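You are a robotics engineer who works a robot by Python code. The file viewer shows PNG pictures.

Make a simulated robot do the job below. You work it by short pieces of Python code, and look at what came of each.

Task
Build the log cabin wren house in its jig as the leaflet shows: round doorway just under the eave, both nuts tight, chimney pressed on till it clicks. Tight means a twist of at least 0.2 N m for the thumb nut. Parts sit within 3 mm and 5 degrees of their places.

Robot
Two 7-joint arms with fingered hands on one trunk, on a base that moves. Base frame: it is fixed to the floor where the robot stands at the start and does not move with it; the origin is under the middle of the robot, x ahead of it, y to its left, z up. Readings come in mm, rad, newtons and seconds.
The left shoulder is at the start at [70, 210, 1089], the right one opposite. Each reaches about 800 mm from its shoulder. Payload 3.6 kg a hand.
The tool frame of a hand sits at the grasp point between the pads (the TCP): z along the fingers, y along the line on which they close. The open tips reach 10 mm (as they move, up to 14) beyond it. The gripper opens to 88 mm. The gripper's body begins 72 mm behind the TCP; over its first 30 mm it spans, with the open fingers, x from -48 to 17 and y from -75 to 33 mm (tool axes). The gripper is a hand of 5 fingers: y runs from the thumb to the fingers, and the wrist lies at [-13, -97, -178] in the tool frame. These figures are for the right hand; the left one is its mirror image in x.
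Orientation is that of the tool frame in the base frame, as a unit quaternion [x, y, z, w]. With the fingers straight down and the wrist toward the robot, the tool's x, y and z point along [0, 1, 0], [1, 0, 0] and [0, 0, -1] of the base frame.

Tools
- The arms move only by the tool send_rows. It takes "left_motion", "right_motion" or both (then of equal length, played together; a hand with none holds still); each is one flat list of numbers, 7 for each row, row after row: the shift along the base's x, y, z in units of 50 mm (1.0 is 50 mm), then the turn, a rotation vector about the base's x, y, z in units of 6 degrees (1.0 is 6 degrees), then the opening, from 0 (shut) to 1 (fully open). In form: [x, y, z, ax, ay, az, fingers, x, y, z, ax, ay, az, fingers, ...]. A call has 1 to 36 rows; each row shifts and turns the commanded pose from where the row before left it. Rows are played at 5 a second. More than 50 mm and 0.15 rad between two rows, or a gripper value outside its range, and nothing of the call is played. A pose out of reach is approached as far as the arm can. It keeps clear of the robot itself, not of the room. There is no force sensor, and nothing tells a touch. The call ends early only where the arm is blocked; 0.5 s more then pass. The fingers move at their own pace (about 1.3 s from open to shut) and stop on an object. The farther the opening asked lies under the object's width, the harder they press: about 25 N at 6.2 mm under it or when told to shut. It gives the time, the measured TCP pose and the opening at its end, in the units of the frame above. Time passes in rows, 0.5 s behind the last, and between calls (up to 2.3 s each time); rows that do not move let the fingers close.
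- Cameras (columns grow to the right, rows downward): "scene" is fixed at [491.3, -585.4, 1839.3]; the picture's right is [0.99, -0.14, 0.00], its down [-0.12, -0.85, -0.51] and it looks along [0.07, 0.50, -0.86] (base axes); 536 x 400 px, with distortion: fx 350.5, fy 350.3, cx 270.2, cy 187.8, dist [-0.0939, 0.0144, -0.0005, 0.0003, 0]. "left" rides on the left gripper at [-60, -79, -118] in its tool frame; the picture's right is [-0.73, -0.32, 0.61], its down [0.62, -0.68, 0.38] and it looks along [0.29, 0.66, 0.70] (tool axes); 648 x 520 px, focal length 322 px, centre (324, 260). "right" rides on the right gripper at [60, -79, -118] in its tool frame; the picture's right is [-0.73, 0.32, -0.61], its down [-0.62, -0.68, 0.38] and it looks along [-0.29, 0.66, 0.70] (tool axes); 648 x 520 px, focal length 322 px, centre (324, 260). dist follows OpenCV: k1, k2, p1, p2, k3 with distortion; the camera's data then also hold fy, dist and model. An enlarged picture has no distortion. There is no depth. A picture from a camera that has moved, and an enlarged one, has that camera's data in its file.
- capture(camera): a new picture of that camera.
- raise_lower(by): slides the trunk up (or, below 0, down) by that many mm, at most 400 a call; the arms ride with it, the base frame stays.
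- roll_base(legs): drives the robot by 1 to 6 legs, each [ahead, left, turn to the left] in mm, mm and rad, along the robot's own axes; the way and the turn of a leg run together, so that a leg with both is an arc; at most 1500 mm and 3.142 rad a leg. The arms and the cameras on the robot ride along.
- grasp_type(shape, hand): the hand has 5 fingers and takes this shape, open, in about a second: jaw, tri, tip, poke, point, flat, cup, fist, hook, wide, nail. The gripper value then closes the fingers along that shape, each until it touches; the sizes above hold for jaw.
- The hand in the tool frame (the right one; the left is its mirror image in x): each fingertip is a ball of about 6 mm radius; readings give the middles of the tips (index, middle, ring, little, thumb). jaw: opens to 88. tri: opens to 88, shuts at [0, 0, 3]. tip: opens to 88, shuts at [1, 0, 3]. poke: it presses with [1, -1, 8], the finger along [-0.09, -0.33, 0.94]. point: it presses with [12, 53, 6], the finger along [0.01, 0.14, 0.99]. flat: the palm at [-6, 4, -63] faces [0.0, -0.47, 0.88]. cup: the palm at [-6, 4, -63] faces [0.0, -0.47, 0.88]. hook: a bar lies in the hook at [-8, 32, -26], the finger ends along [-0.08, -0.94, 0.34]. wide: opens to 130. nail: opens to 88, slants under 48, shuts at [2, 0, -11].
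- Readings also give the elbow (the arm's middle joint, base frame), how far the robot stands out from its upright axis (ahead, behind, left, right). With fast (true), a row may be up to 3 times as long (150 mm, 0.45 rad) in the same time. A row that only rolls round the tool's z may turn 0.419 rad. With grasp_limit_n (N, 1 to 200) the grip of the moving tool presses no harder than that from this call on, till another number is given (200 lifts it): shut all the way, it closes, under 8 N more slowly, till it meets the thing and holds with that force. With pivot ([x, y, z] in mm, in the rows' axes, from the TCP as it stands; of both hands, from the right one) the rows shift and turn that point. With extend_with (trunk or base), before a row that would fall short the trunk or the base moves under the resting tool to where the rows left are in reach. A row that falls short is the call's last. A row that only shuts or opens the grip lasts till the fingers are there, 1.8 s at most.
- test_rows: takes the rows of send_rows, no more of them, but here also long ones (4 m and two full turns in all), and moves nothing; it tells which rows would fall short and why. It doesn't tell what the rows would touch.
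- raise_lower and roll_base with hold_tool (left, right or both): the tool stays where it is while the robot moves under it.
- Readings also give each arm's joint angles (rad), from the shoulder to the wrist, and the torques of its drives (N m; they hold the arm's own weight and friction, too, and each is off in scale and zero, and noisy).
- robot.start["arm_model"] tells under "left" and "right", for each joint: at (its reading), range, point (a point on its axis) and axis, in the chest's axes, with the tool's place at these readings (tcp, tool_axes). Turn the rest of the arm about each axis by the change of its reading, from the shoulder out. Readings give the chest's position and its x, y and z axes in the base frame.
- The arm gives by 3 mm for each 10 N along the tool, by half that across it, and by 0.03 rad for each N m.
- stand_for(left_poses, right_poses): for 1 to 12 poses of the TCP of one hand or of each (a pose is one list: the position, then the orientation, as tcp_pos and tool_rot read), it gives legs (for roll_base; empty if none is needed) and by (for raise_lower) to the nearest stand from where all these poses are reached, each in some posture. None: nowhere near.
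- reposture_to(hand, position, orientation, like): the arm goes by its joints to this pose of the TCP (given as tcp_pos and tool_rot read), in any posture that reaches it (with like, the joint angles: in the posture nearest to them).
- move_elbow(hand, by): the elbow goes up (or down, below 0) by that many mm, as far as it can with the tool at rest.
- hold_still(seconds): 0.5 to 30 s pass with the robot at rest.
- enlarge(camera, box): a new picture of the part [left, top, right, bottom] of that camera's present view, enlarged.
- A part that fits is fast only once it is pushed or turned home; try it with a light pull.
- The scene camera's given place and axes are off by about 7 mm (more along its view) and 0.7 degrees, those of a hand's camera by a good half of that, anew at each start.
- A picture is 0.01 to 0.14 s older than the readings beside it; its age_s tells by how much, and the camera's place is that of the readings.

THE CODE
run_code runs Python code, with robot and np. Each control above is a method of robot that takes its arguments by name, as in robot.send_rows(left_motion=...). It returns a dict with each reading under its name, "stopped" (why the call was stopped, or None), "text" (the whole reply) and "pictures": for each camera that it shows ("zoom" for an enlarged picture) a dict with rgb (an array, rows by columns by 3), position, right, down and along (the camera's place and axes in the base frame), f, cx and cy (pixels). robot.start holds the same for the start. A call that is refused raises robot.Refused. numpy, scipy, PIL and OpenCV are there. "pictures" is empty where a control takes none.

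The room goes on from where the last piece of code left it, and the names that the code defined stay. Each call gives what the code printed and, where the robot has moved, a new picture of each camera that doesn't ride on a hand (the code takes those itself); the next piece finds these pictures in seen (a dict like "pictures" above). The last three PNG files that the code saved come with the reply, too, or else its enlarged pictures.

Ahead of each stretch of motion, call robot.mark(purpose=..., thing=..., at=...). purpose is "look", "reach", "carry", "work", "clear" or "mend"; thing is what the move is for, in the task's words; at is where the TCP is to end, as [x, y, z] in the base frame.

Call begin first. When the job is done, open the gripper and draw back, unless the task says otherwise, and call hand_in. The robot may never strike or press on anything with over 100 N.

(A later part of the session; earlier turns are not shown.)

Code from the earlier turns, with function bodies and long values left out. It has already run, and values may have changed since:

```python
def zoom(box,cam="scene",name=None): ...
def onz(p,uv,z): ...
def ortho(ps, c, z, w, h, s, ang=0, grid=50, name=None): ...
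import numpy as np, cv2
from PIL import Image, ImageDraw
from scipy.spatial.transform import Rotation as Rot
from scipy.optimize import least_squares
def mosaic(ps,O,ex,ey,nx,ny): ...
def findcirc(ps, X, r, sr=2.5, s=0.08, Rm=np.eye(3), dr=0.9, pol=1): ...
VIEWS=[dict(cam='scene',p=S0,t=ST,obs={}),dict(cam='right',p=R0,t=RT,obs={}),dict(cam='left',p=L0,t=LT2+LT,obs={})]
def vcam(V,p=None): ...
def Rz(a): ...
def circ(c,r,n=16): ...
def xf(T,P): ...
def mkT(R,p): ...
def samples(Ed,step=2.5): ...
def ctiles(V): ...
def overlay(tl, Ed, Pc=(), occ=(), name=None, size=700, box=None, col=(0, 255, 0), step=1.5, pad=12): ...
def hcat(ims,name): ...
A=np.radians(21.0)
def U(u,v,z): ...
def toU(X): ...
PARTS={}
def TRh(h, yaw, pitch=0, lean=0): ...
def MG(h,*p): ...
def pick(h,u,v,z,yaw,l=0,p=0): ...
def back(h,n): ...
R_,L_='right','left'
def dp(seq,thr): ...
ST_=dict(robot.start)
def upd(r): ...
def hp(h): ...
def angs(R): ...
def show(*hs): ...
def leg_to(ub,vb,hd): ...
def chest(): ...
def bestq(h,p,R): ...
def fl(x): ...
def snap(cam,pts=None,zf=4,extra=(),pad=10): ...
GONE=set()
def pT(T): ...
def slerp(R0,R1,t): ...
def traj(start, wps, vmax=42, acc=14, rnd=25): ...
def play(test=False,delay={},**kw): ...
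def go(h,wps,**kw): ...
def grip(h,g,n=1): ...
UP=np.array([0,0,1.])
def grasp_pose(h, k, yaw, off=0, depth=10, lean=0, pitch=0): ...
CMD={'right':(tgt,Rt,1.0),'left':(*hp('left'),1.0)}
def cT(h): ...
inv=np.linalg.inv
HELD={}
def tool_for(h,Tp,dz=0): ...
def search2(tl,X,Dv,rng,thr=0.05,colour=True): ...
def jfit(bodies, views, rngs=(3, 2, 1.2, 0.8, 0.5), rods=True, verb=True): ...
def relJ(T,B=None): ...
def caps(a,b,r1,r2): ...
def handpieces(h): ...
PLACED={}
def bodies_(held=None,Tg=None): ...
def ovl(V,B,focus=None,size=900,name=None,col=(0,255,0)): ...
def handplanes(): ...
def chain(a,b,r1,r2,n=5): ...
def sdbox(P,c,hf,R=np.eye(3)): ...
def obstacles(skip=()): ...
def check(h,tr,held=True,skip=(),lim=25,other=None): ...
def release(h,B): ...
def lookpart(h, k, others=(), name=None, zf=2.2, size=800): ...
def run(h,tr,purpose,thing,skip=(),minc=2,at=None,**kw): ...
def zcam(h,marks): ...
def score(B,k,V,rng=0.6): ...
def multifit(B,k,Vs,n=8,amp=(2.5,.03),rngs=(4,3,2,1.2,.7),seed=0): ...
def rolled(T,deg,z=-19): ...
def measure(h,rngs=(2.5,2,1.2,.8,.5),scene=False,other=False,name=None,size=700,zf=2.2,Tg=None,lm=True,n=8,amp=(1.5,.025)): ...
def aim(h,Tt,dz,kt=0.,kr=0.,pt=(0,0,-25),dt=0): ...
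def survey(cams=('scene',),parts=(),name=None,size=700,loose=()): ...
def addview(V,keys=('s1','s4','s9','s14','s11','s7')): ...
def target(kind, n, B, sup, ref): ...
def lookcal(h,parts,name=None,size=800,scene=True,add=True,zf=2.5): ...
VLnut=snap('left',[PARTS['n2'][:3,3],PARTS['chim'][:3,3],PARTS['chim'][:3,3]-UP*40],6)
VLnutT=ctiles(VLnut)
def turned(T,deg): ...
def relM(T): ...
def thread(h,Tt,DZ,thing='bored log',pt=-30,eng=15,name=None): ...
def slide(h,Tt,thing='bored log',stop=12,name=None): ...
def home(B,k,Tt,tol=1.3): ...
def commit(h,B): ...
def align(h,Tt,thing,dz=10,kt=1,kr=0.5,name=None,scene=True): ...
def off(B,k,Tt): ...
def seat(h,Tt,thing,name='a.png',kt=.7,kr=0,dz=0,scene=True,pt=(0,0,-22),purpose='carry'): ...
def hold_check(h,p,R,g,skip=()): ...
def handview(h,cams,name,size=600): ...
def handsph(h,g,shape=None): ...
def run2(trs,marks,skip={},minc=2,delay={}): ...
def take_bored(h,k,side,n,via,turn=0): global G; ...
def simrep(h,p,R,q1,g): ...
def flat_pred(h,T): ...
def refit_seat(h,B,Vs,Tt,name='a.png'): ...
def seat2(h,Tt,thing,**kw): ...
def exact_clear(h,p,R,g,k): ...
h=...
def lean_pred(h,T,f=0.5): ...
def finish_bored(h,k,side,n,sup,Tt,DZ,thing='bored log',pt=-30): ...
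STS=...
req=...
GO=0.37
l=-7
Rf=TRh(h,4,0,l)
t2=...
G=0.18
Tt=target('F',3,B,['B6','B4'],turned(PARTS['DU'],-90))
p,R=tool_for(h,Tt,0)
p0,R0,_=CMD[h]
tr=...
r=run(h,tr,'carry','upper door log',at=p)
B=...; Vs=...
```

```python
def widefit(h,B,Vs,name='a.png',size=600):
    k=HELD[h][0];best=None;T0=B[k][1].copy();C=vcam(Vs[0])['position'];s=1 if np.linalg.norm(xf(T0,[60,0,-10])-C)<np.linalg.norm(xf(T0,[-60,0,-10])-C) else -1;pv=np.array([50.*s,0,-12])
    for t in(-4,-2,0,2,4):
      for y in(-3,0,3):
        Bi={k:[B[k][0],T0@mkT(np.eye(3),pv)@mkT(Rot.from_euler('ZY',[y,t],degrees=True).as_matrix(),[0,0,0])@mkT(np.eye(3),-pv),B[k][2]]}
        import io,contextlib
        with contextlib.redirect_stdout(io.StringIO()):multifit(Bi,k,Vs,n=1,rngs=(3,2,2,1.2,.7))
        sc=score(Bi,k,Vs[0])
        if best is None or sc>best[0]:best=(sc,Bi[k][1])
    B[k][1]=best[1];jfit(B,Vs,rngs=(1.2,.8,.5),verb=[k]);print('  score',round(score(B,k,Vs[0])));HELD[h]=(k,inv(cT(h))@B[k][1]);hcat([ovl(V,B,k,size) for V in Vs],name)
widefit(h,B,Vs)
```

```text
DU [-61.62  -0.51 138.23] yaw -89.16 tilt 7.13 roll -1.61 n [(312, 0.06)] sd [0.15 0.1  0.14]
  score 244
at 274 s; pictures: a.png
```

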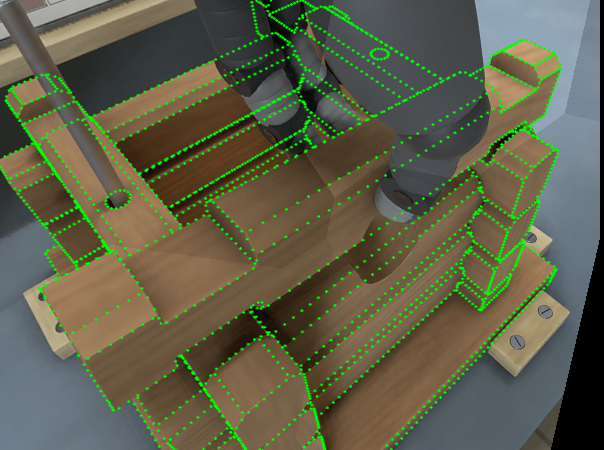

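```python
Tt=target('F',3,B,['B6','B4'],Tt)
p,R=aim(h,Tt,12,kt=1,kr=0.7,pt=(0,0,-22));print(toU(p-CMD[h][0]),angs(R))
r=run(h,go(h,[(p+UP*3,R,G,14),(p,R,G,5)],rnd=2),'carry','upper door log',at=p-UP*12)
B,Vs=measure(h,name='a.png',n=8,size=500)
if score(B,'DU',Vs[0])<170:widefit(h,B,Vs)
Tt=target('F',3,B,['B6','B4'],Tt);off(B,'DU',Tt)
```

```text
target [-60.88   0.36 120.34] yaw -89.77 tilt 0.00 roll 0.00
[ 1.24596096  0.12896777 -6.79454153] [  3.47942728  -0.73332924 -14.17637137]
right clear: part-B4 -3@0, part-B6 1@4, part-DL 8@0, part-B3 24@0, hand-DL 24@4[0,-19,3]
5 rows: ['every row is in reach']
right 5 rows; err [ 1.1 -0.3  0.1] [ 0.17  0.2  -0.06] gap 16.4
{"right joints allow a turn about the tool's z of": [1.047, -1.222]}
right [ 475.5 -187.5  941.8] [  3.42  -0.55 -14.  ] gap 16.4 q [ 1.95  0.07 -2.26  2.19  0.99 -1.34  2.12]
t 275.8 base [  70.9 -160.4] -0.26 chest z 1219.0
  scores [240, 240, 240, 240, 240, 132, 123, 77]
  base [0. 0. 0.] yaw -0.00 tilt 0.00 roll -0.00 n [(283, 0.08)] sd [0.07 0.07 0.02]
  B6 [  0.15  61.73 105.22] yaw -0.07 tilt -0.06 roll 0.25 n [(262, 0.09)] sd [0.16 0.08 0.16]
  B4 [  0.34 -61.09 105.39] yaw -0.17 tilt -0.14 roll 0.35 n [(81, 0.07)] sd [0.22 0.32 0.24]
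  DU [-59.29   0.37 131.53] yaw -89.74 tilt 2.40 roll -0.87 n [(325, 0.08)] sd [0.14 0.09 0.13]
  cam n [(array([-1. , -0.5,  0. ]), array([-0.5, -0. ,  0.5]), 7)] score 242
  target [-60.85   0.38 120.19] yaw -89.85 tilt 0.00 roll 0.00
  notch offsets [[-0.83, 1.28], [-0.72, 0.93]]
at 276 s; pictures: scene, a.png
```

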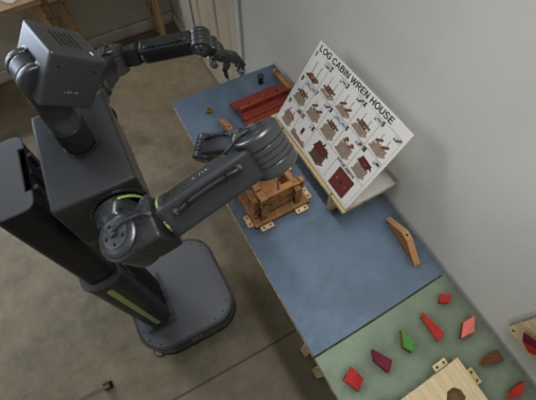

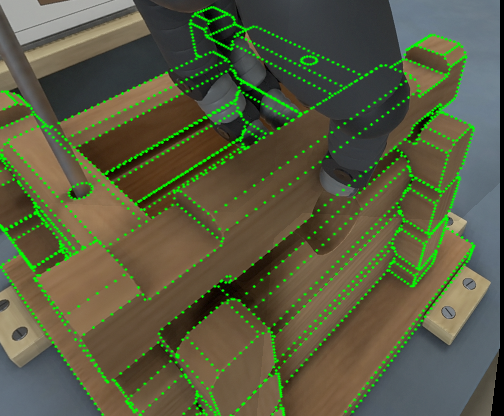

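```python
B,Vs,ok=seat2(h,Tt,'upper door log',kt=0.7,scene=False,pt=(0,0,-26))
```

```text
seat move [ -1.   -0.4 -11.5]
right clear: part-B4 -8@4, part-B6 -7@4, part-DL -1@4, hand-DL 13@4[0,-19,3], part-B3 14@4, part-B2 15@4
5 rows: ['every row is in reach']
right 5 rows; err [1.7 0.6 0.9] [-0.17  0.02  0.07] gap 15.6
{"right joints allow a turn about the tool's z of": [0.873, -1.047]}
right [ 475.1 -187.1  931.1] [  3.41  -0.62 -16.02] gap 15.6 q [ 1.96  0.   -2.31  2.15  1.01 -1.31  2.15]
t 277.5 base [  70.9 -160.4] -0.26 chest z 1219.3
  scores [219, 219, 219, 219, 175, 73]
  base [0. 0. 0.] yaw -0.00 tilt 0.00 roll -0.00 n [(279, 0.09)] sd [0.07 0.08 0.02]
  B6 [5.0000e-02 6.1600e+01 1.0529e+02] yaw -0.10 tilt -0.06 roll 0.30 n [(264, 0.08)] sd [0.17 0.09 0.16]
  B4 [  0.43 -60.99 105.34] yaw -0.15 tilt -0.13 roll 0.32 n [(86, 0.1)] sd [0.2  0.25 0.23]
  DU [-59.35  -0.35 124.04] yaw -88.97 tilt 2.30 roll -5.29 n [(286, 0.07)] sd [0.14 0.1  0.13]
  cam n [(array([-0.2, -0.1, -0.2]), array([ 0.8, -0.4, -0.2]), 6)] score 217
  NOT HOME [0.82 1.37 3.84] [ 0.9   2.3  -5.29]
  notch offsets [[-0.08, 0.28], [0.03, -1.62]]
at 277 s; pictures: scene, a.png
```

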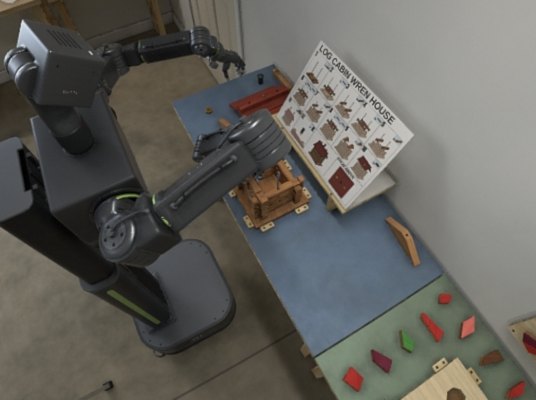

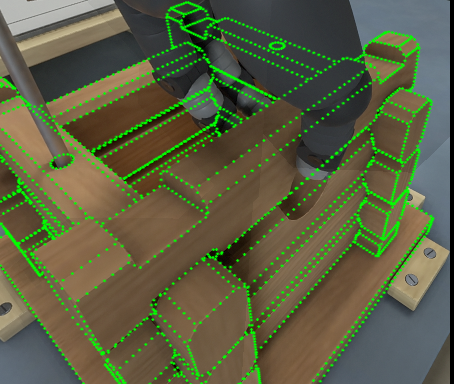

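```python
p0,R0,_=CMD[h];p,R=aim(h,Tt,4.5,kt=0,kr=0.8,pt=(0,0,-20));print(toU(p-p0),angs(R))
tr=[(p0+UP*1,R0,G)]+traj((p0+UP*1,R0,G),[(p+UP*0.5,R,G,8)],rnd=0)+[(p-UP*1.5,R,G),(p-UP*3.5,R,G),(p-UP*5,R,G)]
r=run(h,tr,'mend','upper door log')
B,Vs=measure(h,Tg=Tt,n=6);B=refit_seat(h,B,Vs,Tt);home(B,'DU',Tt);off(B,'DU',Tt)
```

```text
[-0.06066861  0.0263976   0.631091  ] [  2.27573207  -4.86655177 -16.00988489]
right clear: part-B4 -10@7, part-B6 -5@7, part-DL -4@7, hand-DL 8@7[0,-19,3], part-B3 11@7, part-B2 16@7
8 rows: ['every row is in reach']
right 8 rows; err [ 0.8 -0.  -0.9] [ 0.07 -0.03 -0.09] gap 17.4
{"right joints allow a turn about the tool's z of": [0.698, -1.222]}
right [ 474.1 -187.7  924.9] [  2.18  -4.9  -15.94] gap 17.4 q [ 1.92 -0.02 -2.32  2.17  0.94 -1.4   2.24]
t 279.7 base [  70.9 -160.4] -0.26 chest z 1219.4
  scores [218, 218, 218, 217, 210, 91]
  base [ 0. -0.  0.] yaw 0.00 tilt 0.00 roll -0.00 n [(283, 0.08)] sd [0.07 0.07 0.02]
  B6 [  0.15  61.65 105.27] yaw -0.04 tilt -0.00 roll 0.27 n [(276, 0.08)] sd [0.18 0.08 0.15]
  B4 [ -0.68 -61.09 105.22] yaw -0.16 tilt -0.21 roll 0.34 n [(86, 0.11)] sd [0.23 0.32 0.23]
  DU [-61.97  -0.27 123.48] yaw -90.91 tilt 2.10 roll 2.45 n [(284, 0.06)] sd [0.14 0.09 0.12]
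  cam n [(array([ 0.7, -0.7, -0.1]), array([2.3, 0.5, 0. ]), 6)] score 217
  scores [218, 104, 78]
  scores [93, 71, 54]
  scores [218, 218, 193]
  scores [94, 93, 77]
  P3 [60.87  0.11 90.11] yaw 89.85 tilt -0.11 roll -0.28 n [(106, 0.06)] sd [0.31 0.17 0.2 ]
  B6 [6.0000e-02 6.1680e+01 1.0529e+02] yaw -0.04 tilt -0.00 roll 0.20 n [(282, 0.07)] sd [0.16 0.08 0.14]
  B4 [ -0.69 -61.19 105.16] yaw -0.11 tilt -0.33 roll 0.35 n [(87, 0.09)] sd [0.23 0.32 0.23]
  DU [-62.    -0.26 123.4 ] yaw -90.91 tilt 2.10 roll 2.47 n [(285, 0.06)] sd [0.14 0.09 0.12]
  score 217
  NOT HOME [ 0.84 -1.24  3.21] [-1.02  2.1   2.47]
  notch offsets [[-0.0, -1.36], [0.1, 0.8]]
at 280 s; pictures: scene, a.png
```

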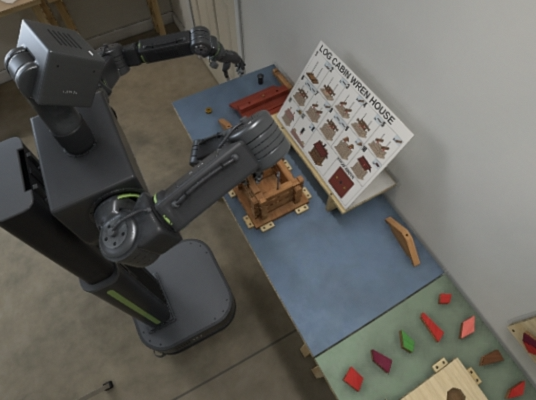

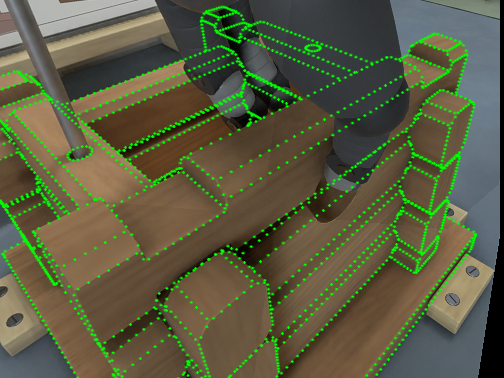

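```python
robot.mark(purpose="mend",thing="upper door log",at=fl(CMD[h][0]))
r=play(right=grip(h,0.35,1))
B,Vs=measure(h,Tg=Tt,n=6);B=refit_seat(h,B,Vs,Tt);Tt=target('F',3,B,['B6','B4'],Tt);home(B,'DU',Tt);off(B,'DU',Tt)
```

```text
right 1 rows; err [ 0.5 -0.1 -0.7] [ 0.07 -0.03 -0.09] gap 28.9
{"right joints allow a turn about the tool's z of": [0.698, -1.222]}
  scores [196, 196, 196, 196, 196, 89]
  base [ 0. -0.  0.] yaw 0.00 tilt 0.00 roll 0.00 n [(282, 0.08)] sd [0.07 0.07 0.02]
  B6 [  0.58  61.56 105.24] yaw 0.01 tilt -0.05 roll 0.24 n [(307, 0.08)] sd [0.16 0.08 0.14]
  B4 [ -0.77 -60.96 105.18] yaw -0.21 tilt -0.15 roll 0.33 n [(90, 0.08)] sd [0.21 0.27 0.22]
  DU [-61.11   0.69 120.47] yaw -90.67 tilt 0.18 roll 0.10 n [(260, 0.06)] sd [0.14 0.09 0.13]
  cam n [(array([ 0.4, -0.6,  0.2]), array([ 2.2,  0.4, -0.1]), 6)] score 196
  scores [197, 197, 196]
  scores [88, 82, 80]
  scores [97, 96, 65]
  scores [82, 77, 65]
  P3 [60.91  0.56 90.19] yaw 89.81 tilt -0.18 roll -0.27 n [(107, 0.06)] sd [0.32 0.15 0.2 ]
  B6 [  0.62  61.55 105.15] yaw 0.02 tilt -0.10 roll 0.17 n [(310, 0.08)] sd [0.15 0.08 0.14]
  B4 [ -0.79 -60.96 105.11] yaw -0.13 tilt -0.21 roll 0.33 n [(90, 0.07)] sd [0.21 0.27 0.21]
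  DU [-61.13   0.69 120.42] yaw -90.67 tilt 0.18 roll 0.12 n [(260, 0.06)] sd [0.14 0.09 0.13]
  score 196
  target [-61.16   0.24 119.96] yaw -90.62 tilt 0.00 roll 0.00
  home [-0.28 -0.09  0.45] [-0.02  0.18  0.12]
  notch offsets [[-0.35, -0.06], [-0.35, -0.02]]
at 281 s; pictures: scene, a.png
```

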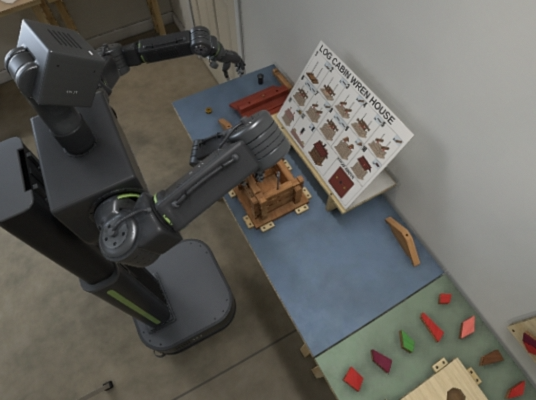

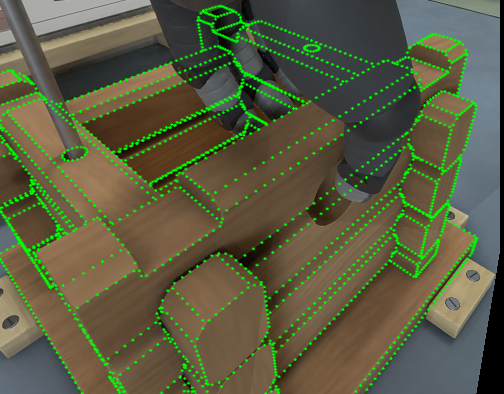

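```python
commit(h,B)
STS=np.array([(a,b,c,d) for a in(70,100,130,150,165) for b in range(-260,-59,25) for c in(10,70,130,190,250) for d in(-10,0,10)],float);cache={}
def turnreq(h,v,ys,z=1008): return np.min([MG(h,534,v,z,y,0,0) for y in ys],0)
req={'P6':pick(L_,846,222,818,0),'b3':back(L_,3),'GL':pick(L_,529,101,838,0),'GLp':np.minimum(MG(L_,531,-134,1060,-90,0,0),MG(L_,531,-134,960,-90,0,0)),'GR':pick(R_,819,-557,838,-6),'GRp':np.minimum(MG(R_,531,-256,1060,90,0,0),MG(R_,531,-256,960,90,0,0)),'roof':pick(L_,698,146,872,-88),'roofp':np.minimum(MG(L_,534,-195,1090,0,0,0),MG(L_,534,-195,990,0,0,0)),
'n1':pick(L_,445,27,808,-45),'tR':turnreq(L_,-256,(0,-50,-100,-140)),'n2':pick(L_,499,226,808,0),'tL':turnreq(L_,-134,(10,-50,-100,-130)),'chim':pick(L_,762,283,825,-20),'chp':turnreq(L_,-195,(-45,),1020)}
seq=[('now',np.where((STS==[70,-160,130,0]).all(1),1.,-1.))]+list(req.items())
dp(seq,0.1);dp(seq,0.17)
for k,v in req.items():print(k,v.max().round(2),STS[v.argmax()],end=' | ')
```

```text
[  70. -160.  130.    0.] now 1.00; 
 [ 165. -160.  130.    0.] P6 0.50; 
 [ 130. -210.  130.    0.] b3 0.27; GL 0.19; GLp 0.41; GR 0.70; GRp 0.43; roof 0.11; roofp 0.24; n1 0.11; tR 0.28; n2 0.44; 
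 [ 130. -210.   10.    0.] tL 0.17; chim 0.52; chp 0.29; 

 [  70. -160.  130.    0.] now 1.00; 
 [ 165. -185.   70.    0.] P6 0.68; b3 0.30; 
 [ 165. -185.  190.    0.] GL 0.19; GLp 0.30; GR 0.70; 
 [ 100. -160.  190.  -10.] GRp 0.63; roof 0.20; roofp 0.20; n1 0.21; tR 0.22; n2 0.45; 
 [ 100. -160.   70.  -10.] tL 0.19; chim 0.63; chp 0.27; 
P6 0.82 [165. -60. 190. -10.] | b3 0.44 [ 150. -210.   10.   10.] | GL 0.81 [  70. -260.  250.   10.] | GLp 0.71 [100. -60. 250.   0.] | GR 0.87 [ 165. -160.  190.   10.] | GRp 0.7 [ 130. -260.  250.  -10.] | roof 0.55 [165. -60. 250. -10.] | roofp 0.44 [ 100. -210.   70.   10.] | n1 0.76 [  70. -260.  250.   10.] | tR 0.3 [ 130. -160.   70.  -10.] | n2 1.06 [  70. -235.  250.   10.] | tL 0.33 [100. -60.  70. -10.] | chim 0.95 [ 165. -110.  190.  -10.] | chp 0.67 [  70. -260.  250.   10.] |
at 281 s; pictures: none, as the robot has not moved
```

```python
STS=np.array([(150,-160,130,0),(155,-170,130,0),(150,-145,130,0),(135,-150,130,-5),(140,-160,130,-8),(160,-160,130,0)],float);cache={}
req={'P6':pick(L_,845,222,818,0),'b3':back(L_,3),'GL':pick(L_,529,101,838,0),'GLp':np.minimum(MG(L_,531,-134,1060,-90,0,0),MG(L_,531,-134,960,-90,0,0)),'GR':pick(R_,819,-557,838,-6),'GRp':np.minimum(MG(R_,531,-256,1060,90,0,0),MG(R_,531,-256,960,90,0,0)),'roof':pick(L_,698,146,872,-88),'roofp':np.minimum(MG(L_,534,-195,1090,0,0,0),MG(L_,534,-195,990,0,0,0)),
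'n1':pick(L_,445,27,808,-45),'n1b':pick(L_,445,27,808,-90),'tR':turnreq(L_,-256,(0,-50,-100,-140)),'n2':pick(L_,499,226,808,0),'tL':turnreq(L_,-134,(10,-50,-100,-130)),'chim':pick(L_,762,283,825,-20),'chp':turnreq(L_,-195,(-45,),1020)}
for i,s in enumerate(STS):print(s,{k:round(float(v[i]),2) for k,v in req.items()})
a=zoom([40,100,250,260]);Image.fromarray(a['rgb']).save('a.png')
```

```text
[ 150. -160.  130.    0.] {'P6': -1.0, 'b3': 0.29, 'GL': 0.07, 'GLp': 0.37, 'GR': 0.73, 'GRp': 0.33, 'roof': 0.26, 'roofp': 0.24, 'n1': -1.0, 'n1b': 0.22, 'tR': -0.15, 'n2': 0.26, 'tL': 0.16, 'chim': 0.72, 'chp': 0.25}
[ 155. -170.  130.    0.] {'P6': -1.0, 'b3': 0.28, 'GL': 0.07, 'GLp': 0.34, 'GR': 0.72, 'GRp': 0.31, 'roof': 0.25, 'roofp': 0.23, 'n1': -1.0, 'n1b': 0.21, 'tR': -0.16, 'n2': 0.27, 'tL': 0.13, 'chim': 0.71, 'chp': 0.21}
[ 150. -145.  130.    0.] {'P6': -1.0, 'b3': 0.17, 'GL': 0.06, 'GLp': 0.39, 'GR': 0.69, 'GRp': 0.33, 'roof': 0.3, 'roofp': 0.1, 'n1': -1.0, 'n1b': 0.21, 'tR': -1.0, 'n2': 0.23, 'tL': 0.19, 'chim': 0.78, 'chp': 0.28}
[ 135. -150.  130.   -5.] {'P6': -1.0, 'b3': 0.28, 'GL': 0.06, 'GLp': 0.36, 'GR': -1.0, 'GRp': 0.46, 'roof': 0.27, 'roofp': 0.22, 'n1': -1.0, 'n1b': 0.21, 'tR': -0.03, 'n2': 0.25, 'tL': 0.16, 'chim': 0.77, 'chp': 0.25}
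[ 140. -160.  130.   -8.] {'P6': 0.51, 'b3': 0.25, 'GL': 0.03, 'GLp': 0.29, 'GR': -1.0, 'GRp': 0.49, 'roof': 0.27, 'roofp': 0.23, 'n1': -1.0, 'n1b': 0.18, 'tR': 0.07, 'n2': 0.25, 'tL': 0.08, 'chim': 0.78, 'chp': 0.17}
[ 160. -160.  130.    0.] {'P6': -1.0, 'b3': 0.27, 'GL': 0.04, 'GLp': 0.33, 'GR': 0.72, 'GRp': 0.29, 'roof': 0.29, 'roofp': 0.08, 'n1': -1.0, 'n1b': 0.19, 'tR': -0.29, 'n2': 0.24, 'tL': 0.13, 'chim': 0.79, 'chp': 0.22}
at 281 s; pictures: a.png
```

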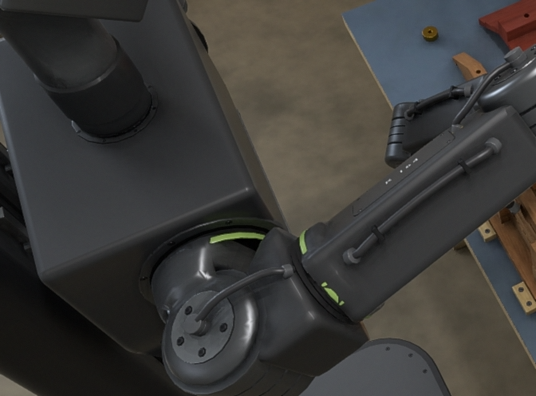

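```python
bx=[U(u,v,z) for u in(760,880) for v in(120,240,360) for z in(800,900)]
VL=snap('left',bx,3);VS=snap('scene',[U(u,v,z) for u in(800,950) for v in(400,700,1000,1300) for z in(0,300,600)],2.5)
a=ortho(ctiles(VS),U(850,1100,0),0,1400,500,2.0,A,grid=100)
ln=np.array([[U(u,120,799),U(u,360,799)] for u in(860,870,880)])
b=overlay(ctiles(VL),ln,box=bx,size=700,step=4)
hcat([np.array(a),b],'a.png')
R_t=ctiles(VIEWS[1]);Image.fromarray(VIEWS[1]['p']['rgb'][300:,400:]).resize((744,660)).save('b.png')
```

```text
at 281 s; pictures: a.png, b.png
```

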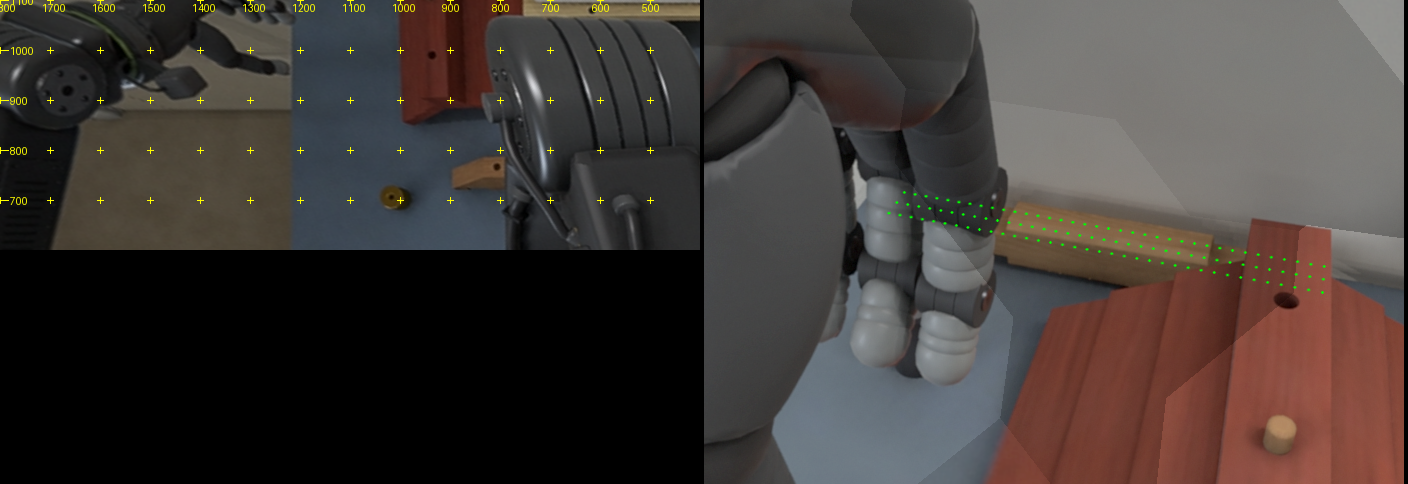

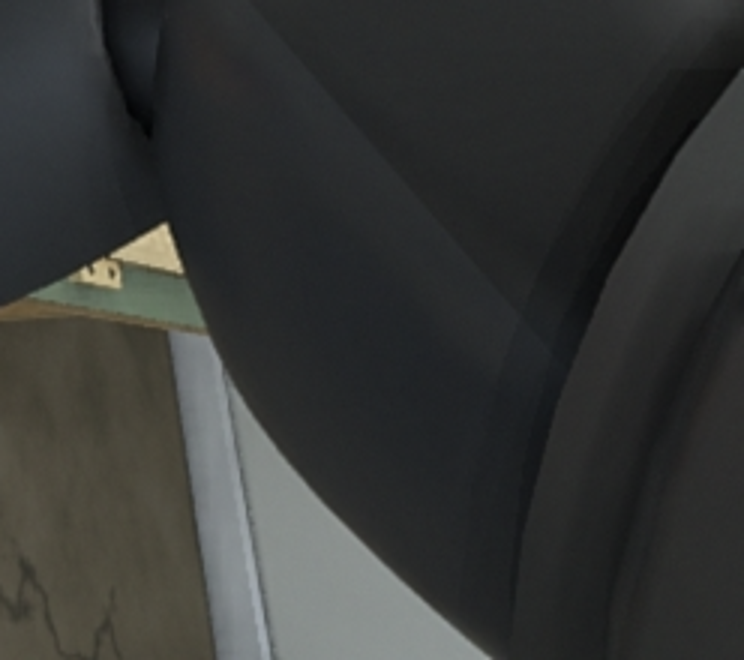

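```python
def wallview(tl,u,s=1.5):
    im=mosaic(tl,U(u,1000,900),-U(0,1,0)*s,-UP*s,int(700/s),int(450/s));I=Image.fromarray((255*(im/255.)**.7).astype(np.uint8));d=ImageDraw.Draw(I)
    for v in range(350,1000,50):x=(1000-v)/s;d.line([(x,0),(x,8)],fill=(255,255,0));d.text((x-8,10),str(v),fill=(255,255,0))
    return np.array(I)
tlS=ctiles(VIEWS[0]);tlL=ctiles(VIEWS[4]);tlL2=VLnutT[:1]+[vcam(VLnut,t) for t in []]
ims=[wallview(t,890) for t in([vcam(VIEWS[0])]+tlS,tlL,tlL2)]
hcat(ims,'a.png');print([toU(t[0]['position']).round() for t in(tlS,tlL,tlL2)])
```

```text
[array([ 252., -720., 1839.]), array([ 508.,    8., 1385.]), array([381.,  63., 969.])]
at 281 s; pictures: a.png
```

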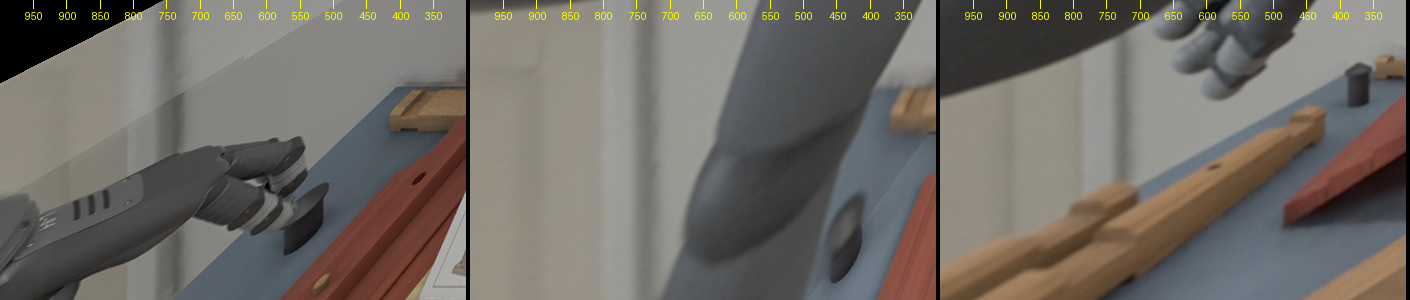

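```python
VS=snap('scene',[PARTS[k][:3,3] for k in('n1','n2','chim')]+[PARTS['chim'][:3,3]-UP*40],6);tS=ctiles(VS)
def cylE(C,c,r,z0,z1):
    n=np.cross(UP,np.array(c)-C);n/=np.linalg.norm(n);return [[c+n*r*s+UP*z0,c+n*r*s+UP*z1] for s in(1,-1)]
ims=[]
for k,vs in(('n1',[tS,ctiles(VIEWS[2])]),('n2',[tS,VLnutT]),('chim',[ctiles(VIEWS[0]),VLnutT,ctiles(VIEWS[2])])):
    c=PARTS[k][:3,3]
    for t in vs:
        Ed=np.array(circ(c,12)+circ(c,3)+circ([c[0],c[1],799.5],9))
        ims.append(overlay(t,Ed,size=260,pad=14,step=3))
hcat(ims,'a.png')
```

```text
at 281 s; pictures: a.png
```

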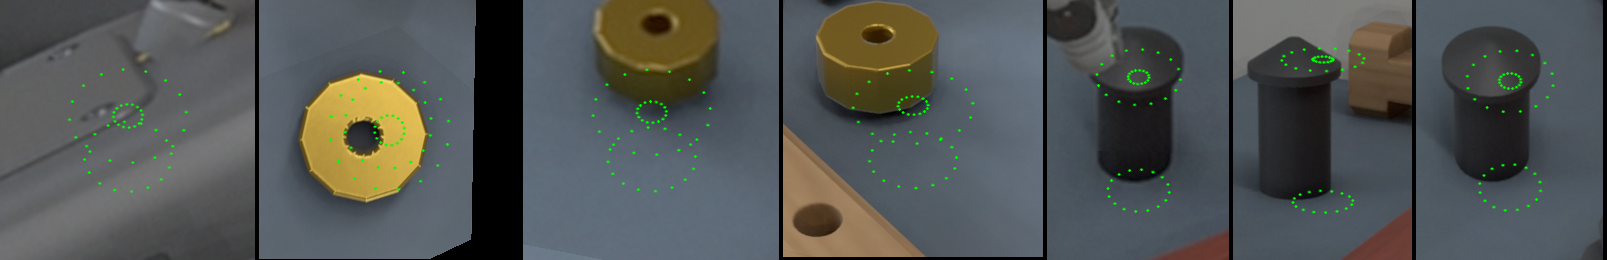

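```python
def cylm(C,c,r,z0,z1,top=True):
    c=np.array(c,float);Ed=cylE(C,c,r,z0,z1);d=(c-C)*[1,1,0];d/=np.linalg.norm(d)
    for z,full in((z1,top),(z0,False)):
        for a,b in circ(c+UP*z,r,24):
            if full or ((a+b)/2-c)@d<0:Ed.append([a,b])
    return Ed
def roundfit(fun,x0,sig,views,rngs=(4,3,2,1.2,.8)):
    x=np.array(x0,float);x0=x.copy()
    for rng in rngs:
        ob=[]
        for tl in views:
            C=tl[0]['position'];Ed=np.array(fun(x,C));ii,tt=samples(Ed,2);X=Ed[ii,0]+(Ed[ii,1]-Ed[ii,0])*tt[:,None];D=Ed[ii,1]-Ed[ii,0];D/=np.linalg.norm(D,axis=1,keepdims=True)
            N,S,PP=search2(tl,X,D,rng,colour=False);g_=S>0;ob.append((C,ii[g_],tt[g_],N[g_],np.minimum(S[g_]/.25,1),len(Ed)))
        def f(x):
            r=[(x-x0)/sig*0.2]
            for C,ii,tt,N,w,n in ob:
                Ed=np.array(fun(x,C));ii=np.minimum(ii,len(Ed)-1);X=Ed[ii,0]+(Ed[ii,1]-Ed[ii,0])*tt[:,None];r.append(((X-C)*N).sum(1)*w)
            return np.concatenate(r)
        x=least_squares(f,x,loss='cauchy',f_scale=max(.2,rng*.2)).x
    return x
def nutE(x,C): c=U(*x[:3]);return cylm(C,c,x[3],-x[4],0)+circ(c,3.2)
def chimE(x,C):
    c=U(x[0],x[1],x[2]);return cylm(C,c,x[3],0,x[4]-6,False)[:2]+[e for e in cylm(C,c,x[3],0,1,False)[2:] if e[0][2]<c[2]+.5]+cylm(C,c,x[5],x[4],x[4]+x[6])
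T0v=ctiles(VIEWS[0]);T2v=ctiles(VIEWS[2])
xn2=roundfit(nutE,[512,238,815,12,11],[5,5,3,1,2],[tS,T0v,VLnutT],rngs=(6,5,4,3,2,1.2,.8));print(xn2.round(2))
xn1=roundfit(nutE,[448,30,xn2[2],xn2[3],xn2[4]],[5,5,.3,.2,.3],[T0v,T2v],rngs=(5,4,3,2,1.2,.8));print(xn1.round(2))
xc=roundfit(chimE,[766,292,799.5,10,39,13,2],[5,5,1,1,4,1,1],[T0v,VLnutT,T2v],rngs=(5,4,3,2,1.2,.8));print(xc.round(2))
ims=[overlay(t,np.array(f(x,t[0]['position'])),size=260,pad=10,step=2) for f,x,vs in((nutE,xn2,[T0v,VLnutT]),(nutE,xn1,[T0v,T2v]),(chimE,xc,[T0v,VLnutT,T2v])) for t in vs]
hcat(ims,'a.png')
```

```text
[506.68 234.52 819.13  11.64   3.24]
[4.4933e+02 2.9930e+01 8.1402e+02 1.2710e+01 1.2000e-01]
[ 7.6461e+02  2.9610e+02  7.9995e+02  1.0700e+01  3.8820e+01  1.3930e+01
 -1.0000e-02]
at 281 s; pictures: a.png
```

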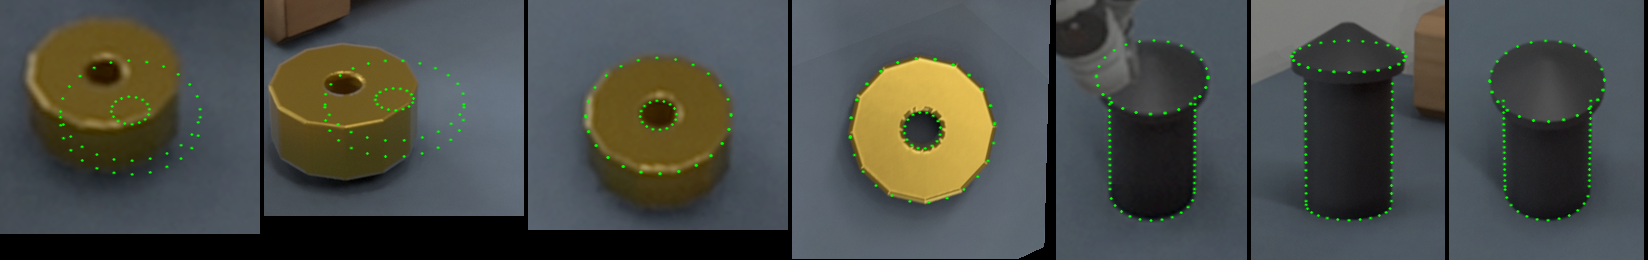

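```python
f=findcirc(T0v,U(507,246,814),3.0,sr=7);print(toU(f['X']))
xn2=roundfit(nutE,[*toU(f['X']),12.7,10],[3,3,1,.3,2],[T0v,VLnutT],rngs=(2,1.5,1,.8));print(xn2.round(2))
PARTS['n1']=mkT(np.eye(3),U(*xn1[:3]));PARTS['n2']=mkT(np.eye(3),U(*xn2[:3]));PARTS['chim']=mkT(np.eye(3),U(xc[0],xc[1],846))
hcat([overlay(t,np.array(nutE(xn2,t[0]['position'])),size=260,pad=10,step=2) for t in(T0v,VLnutT)],'a.png')
h='left';print(pT(PARTS['P6']),pT(PARTS['roof']))
for pit,l in((18,0),(18,8),(14,8),(22,10)):
    p,R=grasp_pose(h,'P6',0,off=3,depth=11,pitch=pit,lean=l);print(pit,l,end=' ');hold_check(h,p+U(-1,0,0),R,0.35)
T=PARTS['P6'].copy();PARTS['P6'][:3,3]+=U(-14,0,0)
for o_ in(7,3):
    p,R=grasp_pose(h,'P6',0,off=o_,depth=10,pitch=0,lean=0);hold_check(h,p,R,0.34)
PARTS['P6']=T
```

```text
[505.89302871 249.10128161 814.        ]
[505.32 247.72 815.14  12.72   9.92]
(array([844.88, 228.7 , 830.12]), array([90.09,  0.  ,  0.  ])) (array([697.43, 144.53, 882.12]), array([2., 0., 0.]))
18 0 left clear: hand-roof 0@0[0,-29,-23], hand-P6 2@0[36,19,-11], hand-wall 2@0[9,42,-28], hand-table 4@0[0,-19,3]
18 8 left clear: hand-P6 0@0[36,19,-11], hand-roof 0@0[0,-29,-23], hand-wall 2@0[9,42,-28], hand-table 4@0[0,-19,3]
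14 8 left clear: hand-wall -1@0[9,42,-28], hand-P6 1@0[36,19,-11], hand-roof 2@0[0,-29,-23], hand-table 6@0[0,-19,3]
22 10 left clear: hand-roof -0@0[0,-29,-23], hand-P6 -0@0[36,19,-11], hand-table 3@0[0,-19,3], hand-wall 4@0[9,42,-28]
left clear: hand-roof -3@0[0,-25,-9], hand-P6 2@0[0,-19,3], hand-wall 5@0[9,42,-28], hand-table 12@0[0,-19,3]
left clear: hand-roof -3@0[0,-25,-9], hand-P6 2@0[0,-19,3], hand-wall 5@0[9,42,-28], hand-table 12@0[0,-19,3]
at 281 s; pictures: a.png
```

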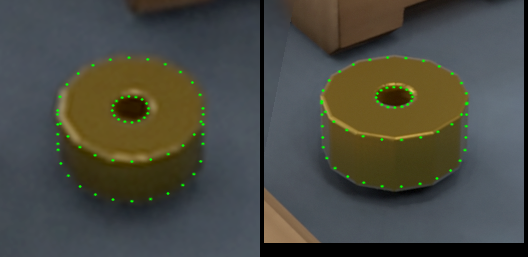

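```python
for pit,l,o_ in((20,0,-15),(20,0,-20),(22,0,-18)):
    p,R=grasp_pose(h,'P6',0,off=o_,depth=10,pitch=pit,lean=l);print(pit,l,o_,end=' ');hold_check(h,p+U(-0.5,0,0),R,0.35)
T=PARTS['P6'].copy()
for sh in((-17,30),(-20,34)):
    PARTS['P6']=T.copy();PARTS['P6'][:3,3]+=U(*sh,0)
    p,R=grasp_pose(h,'P6',0,off=7,depth=10);hold_check(h,p,R,0.35)
    p,R=grasp_pose(h,'P6',0,off=-18,depth=10,pitch=20);hold_check(h,p,R,0.35)
PARTS['P6']=T
STS=np.array([(a,b,c,0) for a in(120,135,150) for b in(-160,-140) for c in(100,130)],float);cache={}
req={'P6a':MG(L_,845,247,820,0,20,0),'P6b':pick(L_,827,254,820,0),'b3':back(L_,3),'GL':pick(L_,529,101,838,0),'GR':pick(R_,819,-557,838,-6),'roof':pick(L_,698,146,872,-88),'roofp':np.minimum(MG(L_,534,-195,1090,0,0,0),MG(L_,534,-195,990,0,0,0))}
for i,s in enumerate(STS):print(s,{k:round(float(v[i]),2) for k,v in req.items()})
print(toU(onz(vcam(VIEWS[0]),(171,100),799.5)),toU(onz(vcam(VIEWS[0]),(273,65),799.5)))
```

```text
20 0 -15 left clear: hand-P6 1@0[0,-19,3], hand-wall 3@0[9,42,-28], hand-table 4@0[0,-19,3], hand-roof 5@0[0,-28,-15]
20 0 -20 left clear: hand-P6 1@0[0,-19,3], hand-wall 3@0[9,42,-28], hand-table 4@0[0,-19,3], hand-roof 5@0[0,-28,-15]
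22 0 -18 left clear: hand-P6 1@0[0,-19,3], hand-table 4@0[0,-19,3], hand-wall 5@0[9,42,-28], hand-roof 5@0[0,-28,-15]
left clear: hand-roof 0@0[0,-19,3], hand-P6 3@0[0,-19,3], hand-wall 8@0[9,42,-28], hand-table 12@0[0,-19,3]
left clear: hand-P6 1@0[0,-19,3], hand-chim 2@0[-1,-32,-48], hand-table 4@0[0,-19,3], hand-wall 20@0[9,42,-28], hand-roof 25@0[0,-19,3]
left clear: hand-P6 3@0[0,-19,3], hand-roof 4@0[0,-19,3], hand-wall 11@0[9,42,-28], hand-table 12@0[0,-19,3]
left clear: hand-chim -1@0[-1,-32,-48], hand-P6 1@0[0,-19,3], hand-table 4@0[0,-19,3], hand-wall 23@0[9,42,-28]
[ 120. -160.  100.    0.] {'P6a': -1.0, 'P6b': -1.0, 'b3': 0.34, 'GL': 0.12, 'GR': 0.5, 'roof': 0.19, 'roofp': 0.3}
[ 120. -160.  130.    0.] {'P6a': -1.0, 'P6b': -1.0, 'b3': 0.31, 'GL': 0.17, 'GR': -1.0, 'roof': 0.21, 'roofp': 0.28}
[ 120. -140.  100.    0.] {'P6a': 0.56, 'P6b': -1.0, 'b3': 0.23, 'GL': 0.1, 'GR': -1.0, 'roof': 0.2, 'roofp': 0.3}
[ 120. -140.  130.    0.] {'P6a': -1.0, 'P6b': -1.0, 'b3': 0.23, 'GL': 0.15, 'GR': -1.0, 'roof': 0.22, 'roofp': 0.15}
[ 135. -160.  100.    0.] {'P6a': 0.65, 'P6b': -1.0, 'b3': 0.33, 'GL': 0.07, 'GR': 0.71, 'roof': 0.21, 'roofp': 0.28}
[ 135. -160.  130.    0.] {'P6a': -1.0, 'P6b': -1.0, 'b3': 0.31, 'GL': 0.12, 'GR': 0.57, 'roof': 0.23, 'roofp': 0.26}
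[ 135. -140.  100.    0.] {'P6a': 0.74, 'P6b': -1.0, 'b3': 0.2, 'GL': 0.05, 'GR': 0.61, 'roof': 0.24, 'roofp': 0.14}
[ 135. -140.  130.    0.] {'P6a': 0.56, 'P6b': -1.0, 'b3': 0.2, 'GL': 0.1, 'GR': -1.0, 'roof': 0.27, 'roofp': 0.12}
[ 150. -160.  100.    0.] {'P6a': 0.8, 'P6b': 0.57, 'b3': 0.3, 'GL': 0.02, 'GR': 0.68, 'roof': 0.24, 'roofp': 0.27}
[ 150. -160.  130.    0.] {'P6a': 0.64, 'P6b': -1.0, 'b3': 0.29, 'GL': 0.07, 'GR': 0.73, 'roof': 0.26, 'roofp': 0.24}
[ 150. -140.  100.    0.] {'P6a': 0.87, 'P6b': 0.67, 'b3': 0.18, 'GL': 0.0, 'GR': 0.71, 'roof': 0.29, 'roofp': 0.12}
[ 150. -140.  130.    0.] {'P6a': 0.73, 'P6b': 0.51, 'b3': 0.18, 'GL': 0.06, 'GR': 0.66, 'roof': 0.31, 'roofp': 0.1}
[395.63148918 391.17269883 799.5       ] [866.66586221 371.60994195 799.5       ]
at 281 s; pictures: none, as the robot has not moved
```

```python
h='right';p0,R0,_=CMD[h];GO=0.37
tr=go(h,[(p0+UP*36,R0,GO,18),(U(468,-215,965),TRh(h,3,2,-10),GO,25),(U(470,-390,962),TRh(h,0,0,-5),GO),(U(560,-520,975),TRh(h,-4,0,0),GO),(U(650,-565,985),TRh(h,-6,0,0),GO)],rnd=14)
r=run(h,tr,'clear','upper door log',skip=['DU'])
def ride(fn,**kw):
    c0,Rc0=chest();b0=ST_['robot x, y, heading'];z0=ST_['trunk travel left (down, up)'][0];r=upd(fn(**kw));b1=ST_['robot x, y, heading'];D=Rz(b1[2]-b0[2])
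    for k in CMD:
        p,R=hp(k);CMD[k]=(p,D@CMD[k][1],CMD[k][2])
    show();return r
if r:
    robot.mark(purpose="reach",thing="plain log",at=fl(U(845,244,820)))
    ride(robot.roll_base,legs=[leg_to(150,-152,0)]);ride(robot.raise_lower,by=-30)
    B,Vs=survey(('scene',),['P6','GR','GL'],'a.png',900);TJ=B['base'][1].copy()
```

```text
right clear: hand-DL 11@0[0,-19,3], hand-rodR 13@4[-9,42,-28]
16 rows: ['every row is in reach']
right 16 rows; err [1.2 0.2 1.2] [ 0.26  0.02 -0.05] gap 31.2
{"right joints allow a turn about the tool's z of": [1.571, -1.396]}
right [ 651.2 -564.8  986.2] [-6.05  0.05  0.25] gap 31.2 q [ 1.87  1.18 -2.14  1.6   1.25 -0.74  0.73]
t 285.5 base [  70.9 -160.4] -0.26 chest z 1218.0
left [697.5 230.5 961. ] [ 0.19 -0.06 -0.09] gap 31.3 q [ 0.6   1.13 -0.58  1.75  0.96 -1.1   0.45]
right [ 729.5 -553.7  986.6] [-5.73 -0.11  0.23] gap 31.2 q [ 1.87  1.18 -2.14  1.6   1.25 -0.74  0.73]
t 287.3 base [ 150.2 -150.7] 0.2 chest z 1217.7
left [698.8 231.  931.3] [0.19 0.   0.  ] gap 31.3 q [ 0.6   1.13 -0.58  1.74  0.96 -1.1   0.45]
right [ 731.  -554.1  955.3] [-5.73 -0.04  0.32] gap 31.2 q [ 1.87  1.18 -2.13  1.6   1.25 -0.74  0.73]
t 288.4 base [ 150.1 -150.8] 0.2 chest z 1188.5
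  B4 [ -1.01 -60.81 105.25] yaw -0.35 tilt 0.08 roll 0.65 n [(333, 0.1)] sd [0.11 0.34 0.58]
  DU [-6.1010e+01  5.0000e-02  1.2031e+02] yaw -90.78 tilt 0.06 roll 0.10 n [(383, 0.11)] sd [0.1  0.39 0.61]
   P6 moved [-0.3 -0.3  0. ] score [108]
   GR moved [-0.  -0.1 -0. ] score [64]
   GL moved [-0.1 -0.5  0. ] score [158]
at 288 s; pictures: scene, a.png
```

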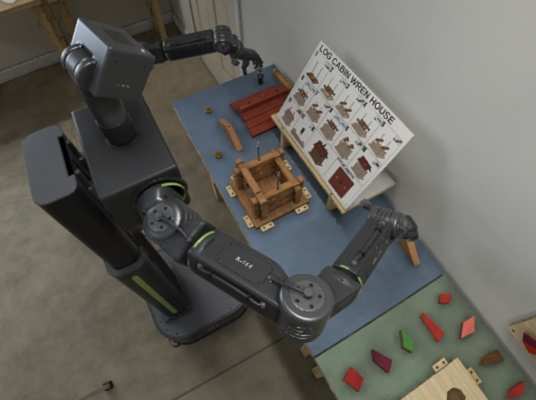

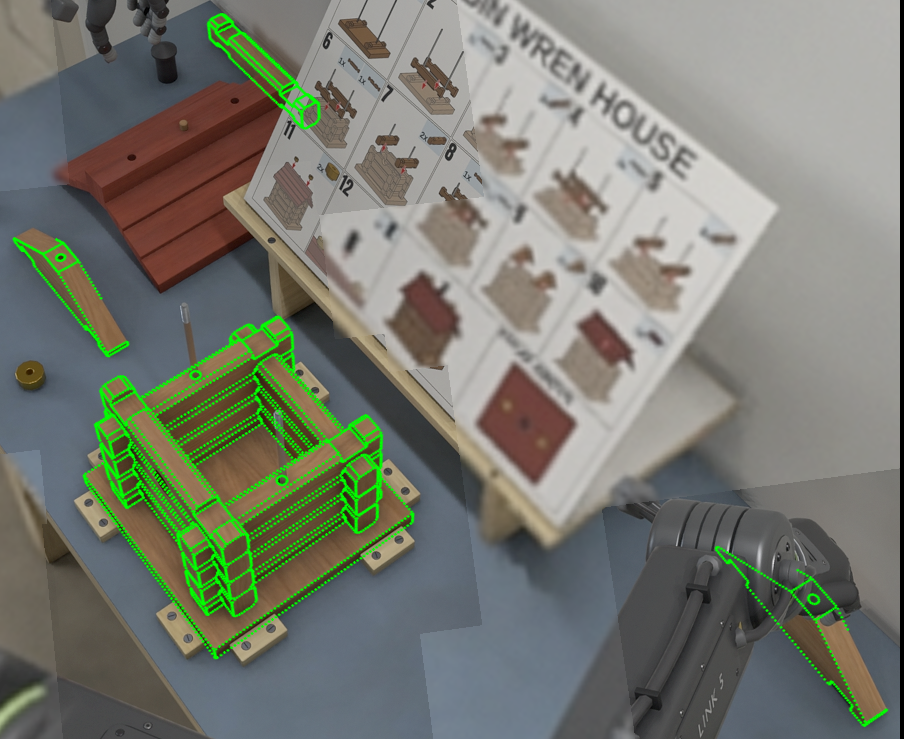

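```python
import inspect
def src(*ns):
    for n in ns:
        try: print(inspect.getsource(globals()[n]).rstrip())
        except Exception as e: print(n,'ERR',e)
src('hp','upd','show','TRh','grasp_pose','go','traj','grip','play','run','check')
```

```text
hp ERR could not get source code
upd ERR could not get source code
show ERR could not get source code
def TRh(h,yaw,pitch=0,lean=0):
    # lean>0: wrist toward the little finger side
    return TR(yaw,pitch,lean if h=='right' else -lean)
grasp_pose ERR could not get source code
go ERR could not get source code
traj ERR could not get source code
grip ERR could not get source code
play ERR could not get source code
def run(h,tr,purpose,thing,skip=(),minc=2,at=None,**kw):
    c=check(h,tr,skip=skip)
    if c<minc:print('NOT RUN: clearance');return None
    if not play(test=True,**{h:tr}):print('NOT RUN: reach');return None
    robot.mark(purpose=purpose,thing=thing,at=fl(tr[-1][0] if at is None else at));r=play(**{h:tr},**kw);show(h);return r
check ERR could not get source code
at 288 s; pictures: none, as the robot has not moved
```

```python
import types
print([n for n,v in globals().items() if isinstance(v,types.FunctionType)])
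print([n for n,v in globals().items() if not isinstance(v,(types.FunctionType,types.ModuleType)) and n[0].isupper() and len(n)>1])
for k in PARTS: print(k,toU(PARTS[k][:3,3]).round(1), k in GONE)
print(PLACED.keys(),HELD)
```

```text
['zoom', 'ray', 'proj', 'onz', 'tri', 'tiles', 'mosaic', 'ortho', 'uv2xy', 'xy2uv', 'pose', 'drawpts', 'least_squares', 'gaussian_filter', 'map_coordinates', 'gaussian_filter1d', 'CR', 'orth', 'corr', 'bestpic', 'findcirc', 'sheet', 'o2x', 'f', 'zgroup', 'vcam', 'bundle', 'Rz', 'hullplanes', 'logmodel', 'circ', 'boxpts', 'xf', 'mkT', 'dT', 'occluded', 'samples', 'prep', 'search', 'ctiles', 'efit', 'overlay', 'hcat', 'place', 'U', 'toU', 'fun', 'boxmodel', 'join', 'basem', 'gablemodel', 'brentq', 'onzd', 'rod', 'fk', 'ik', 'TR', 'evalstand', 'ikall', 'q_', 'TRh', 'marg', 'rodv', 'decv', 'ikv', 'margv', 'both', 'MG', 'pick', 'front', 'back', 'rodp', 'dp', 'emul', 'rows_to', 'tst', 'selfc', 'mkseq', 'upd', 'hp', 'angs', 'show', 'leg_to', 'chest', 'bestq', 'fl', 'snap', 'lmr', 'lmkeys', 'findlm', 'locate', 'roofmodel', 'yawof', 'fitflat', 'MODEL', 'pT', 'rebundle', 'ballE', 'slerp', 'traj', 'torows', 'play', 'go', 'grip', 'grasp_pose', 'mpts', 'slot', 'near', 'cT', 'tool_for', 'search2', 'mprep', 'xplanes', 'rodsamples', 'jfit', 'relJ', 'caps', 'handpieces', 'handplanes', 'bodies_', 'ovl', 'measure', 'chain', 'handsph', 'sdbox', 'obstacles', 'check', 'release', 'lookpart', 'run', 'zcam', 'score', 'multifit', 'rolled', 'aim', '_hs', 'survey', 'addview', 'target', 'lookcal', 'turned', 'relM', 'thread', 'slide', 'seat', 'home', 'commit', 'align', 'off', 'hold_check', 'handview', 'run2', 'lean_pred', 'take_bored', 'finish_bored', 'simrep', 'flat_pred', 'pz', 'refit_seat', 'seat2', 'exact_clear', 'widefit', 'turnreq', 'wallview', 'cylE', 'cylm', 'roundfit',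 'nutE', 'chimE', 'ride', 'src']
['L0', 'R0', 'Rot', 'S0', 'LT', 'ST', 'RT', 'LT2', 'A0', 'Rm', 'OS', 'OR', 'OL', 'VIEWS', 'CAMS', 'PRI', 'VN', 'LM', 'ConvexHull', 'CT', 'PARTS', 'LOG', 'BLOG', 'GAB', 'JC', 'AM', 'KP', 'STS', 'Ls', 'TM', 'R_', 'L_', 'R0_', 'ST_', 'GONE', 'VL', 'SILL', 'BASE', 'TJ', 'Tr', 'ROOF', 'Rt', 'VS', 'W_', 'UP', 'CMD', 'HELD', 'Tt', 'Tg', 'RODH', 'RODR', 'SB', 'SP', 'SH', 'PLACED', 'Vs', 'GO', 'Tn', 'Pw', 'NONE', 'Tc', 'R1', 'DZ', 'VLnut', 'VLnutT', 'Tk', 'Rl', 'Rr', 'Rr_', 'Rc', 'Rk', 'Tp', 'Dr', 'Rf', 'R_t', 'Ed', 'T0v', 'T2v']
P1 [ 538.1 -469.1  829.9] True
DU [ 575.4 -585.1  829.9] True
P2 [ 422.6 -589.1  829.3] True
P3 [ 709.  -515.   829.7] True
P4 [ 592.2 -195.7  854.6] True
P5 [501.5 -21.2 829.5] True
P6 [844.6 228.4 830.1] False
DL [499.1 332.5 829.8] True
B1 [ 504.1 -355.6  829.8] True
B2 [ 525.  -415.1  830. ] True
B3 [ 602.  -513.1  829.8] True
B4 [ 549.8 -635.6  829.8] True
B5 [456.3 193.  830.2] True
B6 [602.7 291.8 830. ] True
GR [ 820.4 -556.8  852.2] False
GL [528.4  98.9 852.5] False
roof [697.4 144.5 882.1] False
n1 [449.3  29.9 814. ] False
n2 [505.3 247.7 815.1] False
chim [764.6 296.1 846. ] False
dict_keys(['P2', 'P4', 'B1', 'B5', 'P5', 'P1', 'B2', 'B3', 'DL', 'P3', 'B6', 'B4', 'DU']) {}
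at 288 s; pictures: none, as the robot has not moved
```

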